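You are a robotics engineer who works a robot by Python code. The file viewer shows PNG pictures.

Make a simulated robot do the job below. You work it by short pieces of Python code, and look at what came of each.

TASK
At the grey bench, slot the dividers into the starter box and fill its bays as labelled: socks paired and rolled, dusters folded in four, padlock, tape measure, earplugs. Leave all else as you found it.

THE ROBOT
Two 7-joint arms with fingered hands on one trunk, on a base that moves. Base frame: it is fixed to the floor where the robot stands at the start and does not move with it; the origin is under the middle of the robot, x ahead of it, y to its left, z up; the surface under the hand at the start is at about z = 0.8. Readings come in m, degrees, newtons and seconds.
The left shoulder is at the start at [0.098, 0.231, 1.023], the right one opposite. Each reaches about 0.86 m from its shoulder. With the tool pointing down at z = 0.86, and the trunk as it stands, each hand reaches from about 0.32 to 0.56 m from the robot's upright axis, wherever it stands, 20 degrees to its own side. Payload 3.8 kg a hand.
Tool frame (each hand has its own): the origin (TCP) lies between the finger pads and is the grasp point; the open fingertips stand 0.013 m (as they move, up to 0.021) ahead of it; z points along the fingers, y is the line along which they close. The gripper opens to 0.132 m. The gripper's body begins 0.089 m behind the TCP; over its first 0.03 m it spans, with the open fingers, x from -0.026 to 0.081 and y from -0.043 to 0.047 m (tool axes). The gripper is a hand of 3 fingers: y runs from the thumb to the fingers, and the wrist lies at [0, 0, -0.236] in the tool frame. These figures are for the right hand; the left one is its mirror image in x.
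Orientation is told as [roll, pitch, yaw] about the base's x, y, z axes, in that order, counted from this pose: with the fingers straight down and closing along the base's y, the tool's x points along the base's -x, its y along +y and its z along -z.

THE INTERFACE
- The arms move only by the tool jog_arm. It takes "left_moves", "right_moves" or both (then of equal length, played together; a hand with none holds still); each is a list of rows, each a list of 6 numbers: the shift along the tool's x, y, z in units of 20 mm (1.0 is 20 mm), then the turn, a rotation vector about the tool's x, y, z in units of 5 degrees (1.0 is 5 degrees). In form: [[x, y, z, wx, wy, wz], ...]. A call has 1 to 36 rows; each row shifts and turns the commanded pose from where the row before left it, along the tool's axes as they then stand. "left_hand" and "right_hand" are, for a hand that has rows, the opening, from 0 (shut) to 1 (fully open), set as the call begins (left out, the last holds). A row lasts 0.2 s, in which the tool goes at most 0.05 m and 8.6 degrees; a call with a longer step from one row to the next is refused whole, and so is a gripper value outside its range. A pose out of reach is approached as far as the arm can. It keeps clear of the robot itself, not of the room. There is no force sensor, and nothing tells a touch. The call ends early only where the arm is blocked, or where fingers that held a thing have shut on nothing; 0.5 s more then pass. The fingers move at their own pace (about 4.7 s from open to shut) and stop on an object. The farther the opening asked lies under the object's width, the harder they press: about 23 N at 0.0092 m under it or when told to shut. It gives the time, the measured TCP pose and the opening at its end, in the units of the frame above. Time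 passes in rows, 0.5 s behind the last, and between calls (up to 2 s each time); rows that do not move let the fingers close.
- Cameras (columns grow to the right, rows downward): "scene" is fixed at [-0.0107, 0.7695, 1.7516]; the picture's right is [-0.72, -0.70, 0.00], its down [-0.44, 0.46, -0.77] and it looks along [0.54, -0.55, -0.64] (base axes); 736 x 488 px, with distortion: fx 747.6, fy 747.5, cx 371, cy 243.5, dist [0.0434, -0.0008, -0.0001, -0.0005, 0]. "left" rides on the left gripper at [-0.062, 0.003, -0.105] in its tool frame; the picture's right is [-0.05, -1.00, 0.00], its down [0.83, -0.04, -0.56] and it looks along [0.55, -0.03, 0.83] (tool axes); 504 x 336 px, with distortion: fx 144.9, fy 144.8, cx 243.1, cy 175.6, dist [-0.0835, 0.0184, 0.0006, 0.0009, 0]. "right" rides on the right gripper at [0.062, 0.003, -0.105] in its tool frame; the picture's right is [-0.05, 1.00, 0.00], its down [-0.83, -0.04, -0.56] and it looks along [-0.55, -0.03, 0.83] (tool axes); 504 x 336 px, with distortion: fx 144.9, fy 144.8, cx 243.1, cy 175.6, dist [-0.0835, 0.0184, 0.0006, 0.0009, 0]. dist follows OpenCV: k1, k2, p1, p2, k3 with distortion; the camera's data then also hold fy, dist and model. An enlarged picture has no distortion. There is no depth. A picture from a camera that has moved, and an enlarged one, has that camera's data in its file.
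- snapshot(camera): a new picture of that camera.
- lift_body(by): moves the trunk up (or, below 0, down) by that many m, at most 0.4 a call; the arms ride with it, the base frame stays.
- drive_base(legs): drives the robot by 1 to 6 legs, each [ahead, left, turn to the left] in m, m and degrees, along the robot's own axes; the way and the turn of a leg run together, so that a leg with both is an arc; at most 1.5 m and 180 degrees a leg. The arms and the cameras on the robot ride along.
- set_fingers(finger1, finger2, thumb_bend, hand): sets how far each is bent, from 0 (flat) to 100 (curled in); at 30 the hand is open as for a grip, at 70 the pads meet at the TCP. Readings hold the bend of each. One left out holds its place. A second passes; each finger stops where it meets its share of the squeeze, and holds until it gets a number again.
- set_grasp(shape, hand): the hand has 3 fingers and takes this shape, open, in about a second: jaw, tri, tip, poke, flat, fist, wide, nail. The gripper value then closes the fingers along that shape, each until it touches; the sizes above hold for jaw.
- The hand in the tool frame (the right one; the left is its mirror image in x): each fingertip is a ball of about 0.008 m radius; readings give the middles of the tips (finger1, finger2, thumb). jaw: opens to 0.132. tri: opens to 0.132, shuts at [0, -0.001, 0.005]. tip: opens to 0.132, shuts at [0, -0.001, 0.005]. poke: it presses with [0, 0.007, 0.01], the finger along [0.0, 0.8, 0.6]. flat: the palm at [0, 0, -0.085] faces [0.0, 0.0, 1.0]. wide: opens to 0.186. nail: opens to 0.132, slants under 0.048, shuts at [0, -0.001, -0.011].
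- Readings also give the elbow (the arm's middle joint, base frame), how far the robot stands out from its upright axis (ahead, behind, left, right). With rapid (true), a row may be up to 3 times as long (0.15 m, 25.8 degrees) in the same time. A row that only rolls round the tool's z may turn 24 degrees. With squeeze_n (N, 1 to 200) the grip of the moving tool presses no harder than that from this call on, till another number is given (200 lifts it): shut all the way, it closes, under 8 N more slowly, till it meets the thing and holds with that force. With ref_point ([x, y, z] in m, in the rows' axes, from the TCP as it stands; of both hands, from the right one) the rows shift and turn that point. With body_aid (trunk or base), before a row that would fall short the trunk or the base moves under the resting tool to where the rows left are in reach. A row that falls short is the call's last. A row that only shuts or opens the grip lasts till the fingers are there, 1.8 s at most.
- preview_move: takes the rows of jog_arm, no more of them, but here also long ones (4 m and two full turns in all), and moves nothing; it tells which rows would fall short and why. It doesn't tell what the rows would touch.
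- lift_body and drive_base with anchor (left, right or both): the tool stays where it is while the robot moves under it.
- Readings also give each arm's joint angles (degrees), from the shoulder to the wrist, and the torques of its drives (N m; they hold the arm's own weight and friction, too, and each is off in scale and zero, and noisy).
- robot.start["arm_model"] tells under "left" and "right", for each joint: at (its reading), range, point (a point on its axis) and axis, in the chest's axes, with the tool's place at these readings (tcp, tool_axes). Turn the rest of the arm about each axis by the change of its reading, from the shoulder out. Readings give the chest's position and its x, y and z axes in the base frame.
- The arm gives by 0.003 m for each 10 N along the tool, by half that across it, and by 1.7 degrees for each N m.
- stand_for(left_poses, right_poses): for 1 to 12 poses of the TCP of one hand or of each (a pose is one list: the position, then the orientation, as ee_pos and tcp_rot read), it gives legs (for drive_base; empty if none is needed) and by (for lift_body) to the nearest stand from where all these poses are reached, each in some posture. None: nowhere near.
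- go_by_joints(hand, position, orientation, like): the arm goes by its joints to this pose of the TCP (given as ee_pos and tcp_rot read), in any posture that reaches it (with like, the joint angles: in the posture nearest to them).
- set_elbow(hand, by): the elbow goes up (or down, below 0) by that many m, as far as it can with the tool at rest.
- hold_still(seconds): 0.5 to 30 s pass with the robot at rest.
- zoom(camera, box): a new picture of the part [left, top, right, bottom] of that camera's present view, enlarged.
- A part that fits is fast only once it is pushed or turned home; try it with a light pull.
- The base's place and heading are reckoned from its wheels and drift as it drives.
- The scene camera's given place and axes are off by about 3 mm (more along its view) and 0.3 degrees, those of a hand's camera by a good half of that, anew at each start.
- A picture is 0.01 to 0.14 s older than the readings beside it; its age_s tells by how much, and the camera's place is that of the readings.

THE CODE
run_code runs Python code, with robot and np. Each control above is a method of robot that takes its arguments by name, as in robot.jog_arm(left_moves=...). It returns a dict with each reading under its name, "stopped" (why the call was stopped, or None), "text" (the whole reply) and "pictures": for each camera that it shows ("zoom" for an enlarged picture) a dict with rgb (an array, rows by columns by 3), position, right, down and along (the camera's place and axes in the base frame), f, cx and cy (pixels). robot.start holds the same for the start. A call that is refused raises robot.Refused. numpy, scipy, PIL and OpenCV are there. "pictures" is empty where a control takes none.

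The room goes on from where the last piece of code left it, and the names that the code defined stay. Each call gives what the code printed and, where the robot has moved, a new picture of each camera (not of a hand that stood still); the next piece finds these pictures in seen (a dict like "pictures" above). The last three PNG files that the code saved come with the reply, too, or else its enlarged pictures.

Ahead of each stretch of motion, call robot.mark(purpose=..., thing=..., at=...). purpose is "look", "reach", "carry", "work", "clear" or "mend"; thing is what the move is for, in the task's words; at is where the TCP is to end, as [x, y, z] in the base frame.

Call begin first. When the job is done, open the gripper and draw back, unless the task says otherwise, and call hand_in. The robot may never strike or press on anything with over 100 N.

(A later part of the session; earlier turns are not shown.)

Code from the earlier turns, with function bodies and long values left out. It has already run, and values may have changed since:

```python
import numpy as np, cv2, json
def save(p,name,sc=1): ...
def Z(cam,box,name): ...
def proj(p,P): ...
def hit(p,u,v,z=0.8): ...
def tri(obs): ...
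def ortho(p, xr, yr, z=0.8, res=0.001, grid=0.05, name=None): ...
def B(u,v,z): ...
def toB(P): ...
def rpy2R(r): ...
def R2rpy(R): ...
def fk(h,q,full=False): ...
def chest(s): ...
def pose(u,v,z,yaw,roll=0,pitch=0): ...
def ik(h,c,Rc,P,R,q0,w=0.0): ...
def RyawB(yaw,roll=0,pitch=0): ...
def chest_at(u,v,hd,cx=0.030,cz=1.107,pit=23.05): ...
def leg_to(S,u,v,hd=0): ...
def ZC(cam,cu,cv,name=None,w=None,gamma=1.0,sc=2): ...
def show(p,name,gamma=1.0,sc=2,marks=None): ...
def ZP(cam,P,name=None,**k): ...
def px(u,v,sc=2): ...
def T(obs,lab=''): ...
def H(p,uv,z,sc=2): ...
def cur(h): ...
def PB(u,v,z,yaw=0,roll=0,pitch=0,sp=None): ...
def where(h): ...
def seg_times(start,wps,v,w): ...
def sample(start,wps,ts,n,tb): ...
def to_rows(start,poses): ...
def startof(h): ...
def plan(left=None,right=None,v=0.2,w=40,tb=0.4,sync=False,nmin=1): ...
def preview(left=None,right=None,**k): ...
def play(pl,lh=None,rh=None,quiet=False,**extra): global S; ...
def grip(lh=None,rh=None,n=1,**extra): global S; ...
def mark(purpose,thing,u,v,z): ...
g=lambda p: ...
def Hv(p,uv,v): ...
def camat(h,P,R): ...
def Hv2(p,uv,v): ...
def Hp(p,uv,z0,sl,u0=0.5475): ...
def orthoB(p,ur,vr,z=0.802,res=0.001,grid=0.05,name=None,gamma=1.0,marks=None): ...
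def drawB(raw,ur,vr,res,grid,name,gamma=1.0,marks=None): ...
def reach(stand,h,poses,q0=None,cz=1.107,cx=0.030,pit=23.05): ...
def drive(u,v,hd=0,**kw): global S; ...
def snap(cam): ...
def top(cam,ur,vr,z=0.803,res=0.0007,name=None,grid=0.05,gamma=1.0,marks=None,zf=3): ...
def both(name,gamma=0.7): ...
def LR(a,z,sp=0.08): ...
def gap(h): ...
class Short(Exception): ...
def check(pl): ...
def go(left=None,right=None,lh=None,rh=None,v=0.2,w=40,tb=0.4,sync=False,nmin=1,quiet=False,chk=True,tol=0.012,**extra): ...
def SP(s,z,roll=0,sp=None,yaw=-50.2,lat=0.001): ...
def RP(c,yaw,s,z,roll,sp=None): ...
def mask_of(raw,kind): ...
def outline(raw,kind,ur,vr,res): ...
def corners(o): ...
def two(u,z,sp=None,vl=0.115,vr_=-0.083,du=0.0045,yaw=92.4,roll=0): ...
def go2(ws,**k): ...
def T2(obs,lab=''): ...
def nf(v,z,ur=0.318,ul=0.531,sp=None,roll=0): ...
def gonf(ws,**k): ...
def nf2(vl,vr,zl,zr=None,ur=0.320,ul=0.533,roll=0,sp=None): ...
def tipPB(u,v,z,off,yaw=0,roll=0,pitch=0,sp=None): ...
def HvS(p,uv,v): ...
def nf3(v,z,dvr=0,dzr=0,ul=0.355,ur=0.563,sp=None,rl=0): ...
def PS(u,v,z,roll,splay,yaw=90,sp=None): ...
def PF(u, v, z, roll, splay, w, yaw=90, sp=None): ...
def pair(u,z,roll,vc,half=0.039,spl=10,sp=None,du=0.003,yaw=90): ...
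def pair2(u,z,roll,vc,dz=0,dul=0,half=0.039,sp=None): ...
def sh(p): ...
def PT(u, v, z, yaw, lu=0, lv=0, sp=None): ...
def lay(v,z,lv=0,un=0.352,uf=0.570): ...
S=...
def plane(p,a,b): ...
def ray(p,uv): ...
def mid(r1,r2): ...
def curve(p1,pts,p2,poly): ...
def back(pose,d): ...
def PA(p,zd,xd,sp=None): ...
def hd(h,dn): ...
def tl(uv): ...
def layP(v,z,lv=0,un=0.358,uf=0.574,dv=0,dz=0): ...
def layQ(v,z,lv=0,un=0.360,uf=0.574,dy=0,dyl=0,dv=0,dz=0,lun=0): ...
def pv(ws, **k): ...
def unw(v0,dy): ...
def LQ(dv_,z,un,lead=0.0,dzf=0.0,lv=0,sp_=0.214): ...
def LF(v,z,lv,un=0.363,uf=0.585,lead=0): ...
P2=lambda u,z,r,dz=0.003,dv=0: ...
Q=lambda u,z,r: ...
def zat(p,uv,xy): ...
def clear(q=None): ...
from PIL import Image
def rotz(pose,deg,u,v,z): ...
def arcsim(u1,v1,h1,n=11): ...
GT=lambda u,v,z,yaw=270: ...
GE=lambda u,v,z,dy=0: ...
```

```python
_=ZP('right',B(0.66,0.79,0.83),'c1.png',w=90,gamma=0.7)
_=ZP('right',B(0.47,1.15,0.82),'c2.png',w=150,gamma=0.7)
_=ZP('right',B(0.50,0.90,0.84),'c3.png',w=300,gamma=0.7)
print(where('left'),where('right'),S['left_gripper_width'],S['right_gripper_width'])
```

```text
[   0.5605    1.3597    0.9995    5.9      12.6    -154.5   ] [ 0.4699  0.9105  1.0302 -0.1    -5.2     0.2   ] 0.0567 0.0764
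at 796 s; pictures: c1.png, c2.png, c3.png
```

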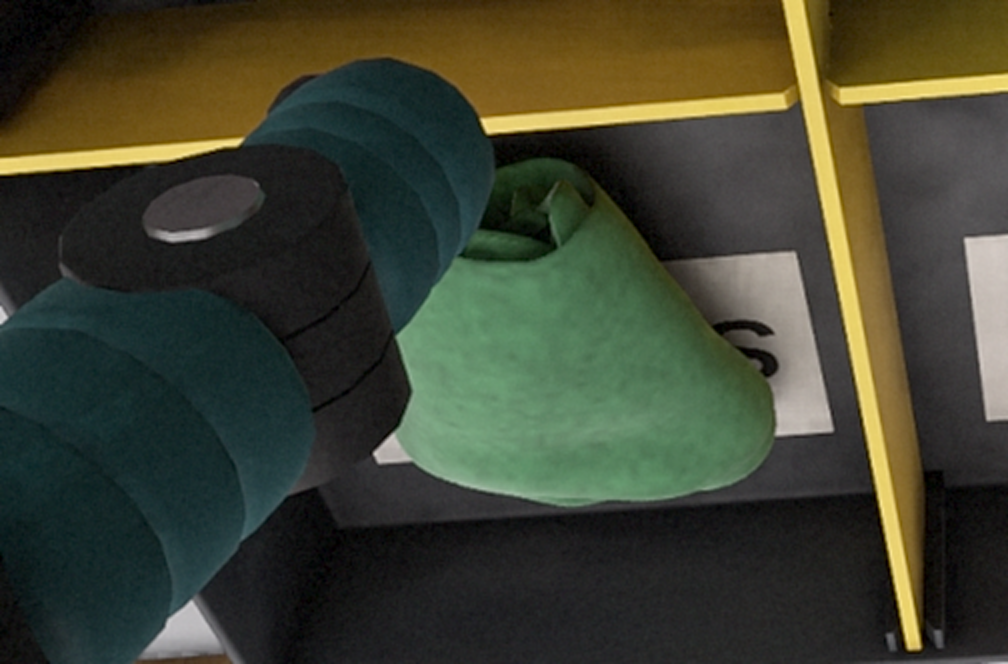

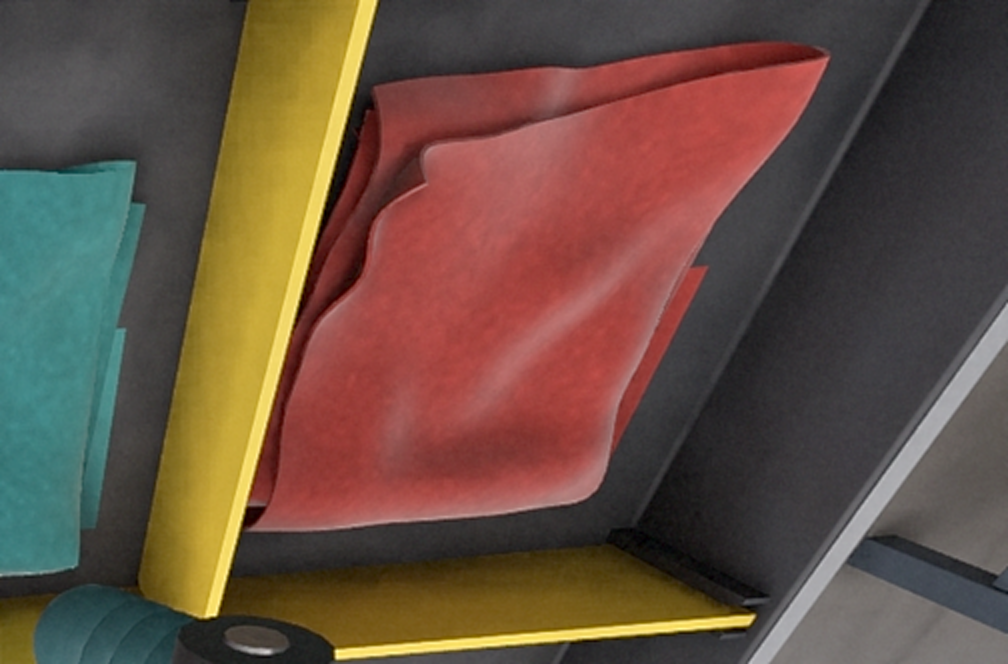

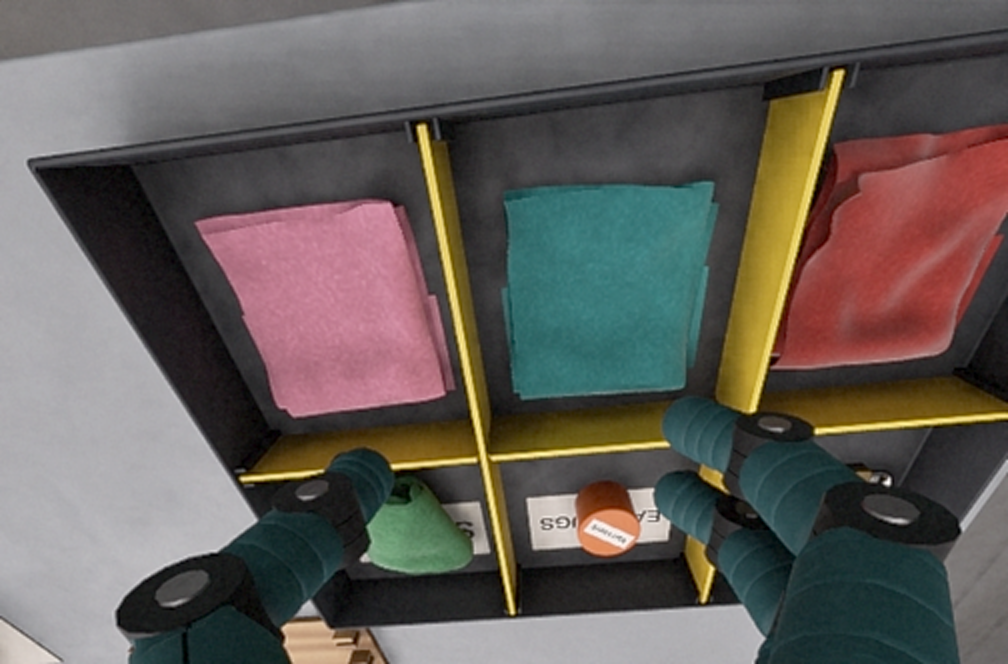

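```python
a=np.asarray(robot.start['pictures']['scene']['rgb']).astype(np.uint8); b=np.asarray(snap('scene')['rgb']).astype(np.uint8)
Image.fromarray(np.hstack([a,b])).save('cmp.png')
Image.fromarray(np.clip(np.abs(a.astype(int)-b.astype(int))*3,0,255).astype(np.uint8)).save('diff.png')
```

```text
at 796 s; pictures: cmp.png, diff.png
```

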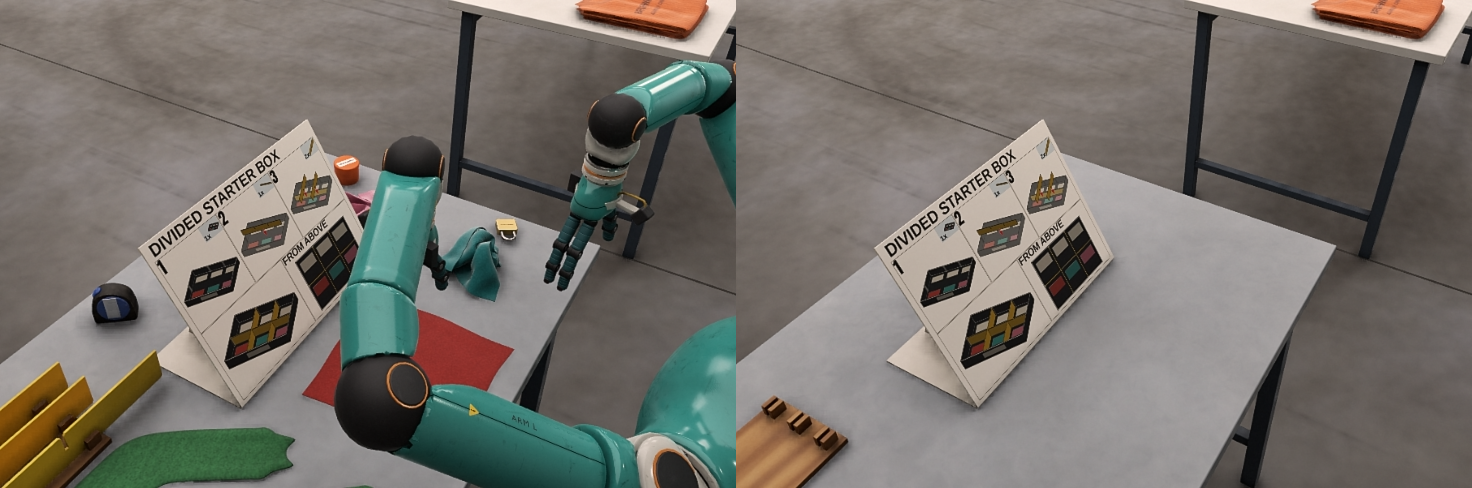

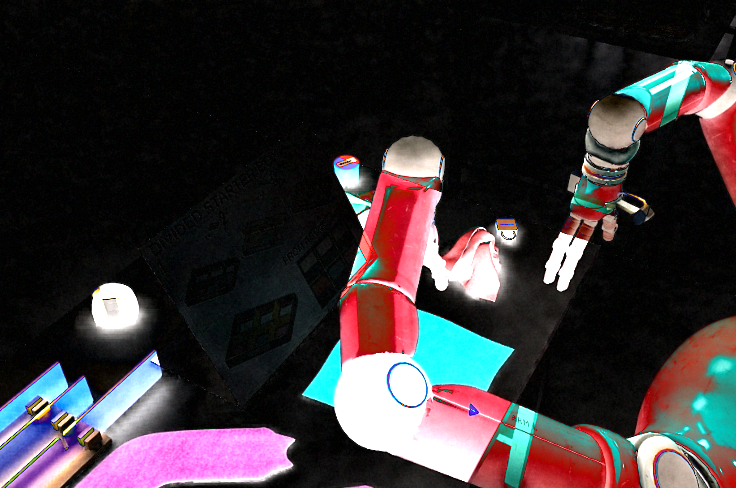

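Request:
hand_in()

```text
Handed in.
```

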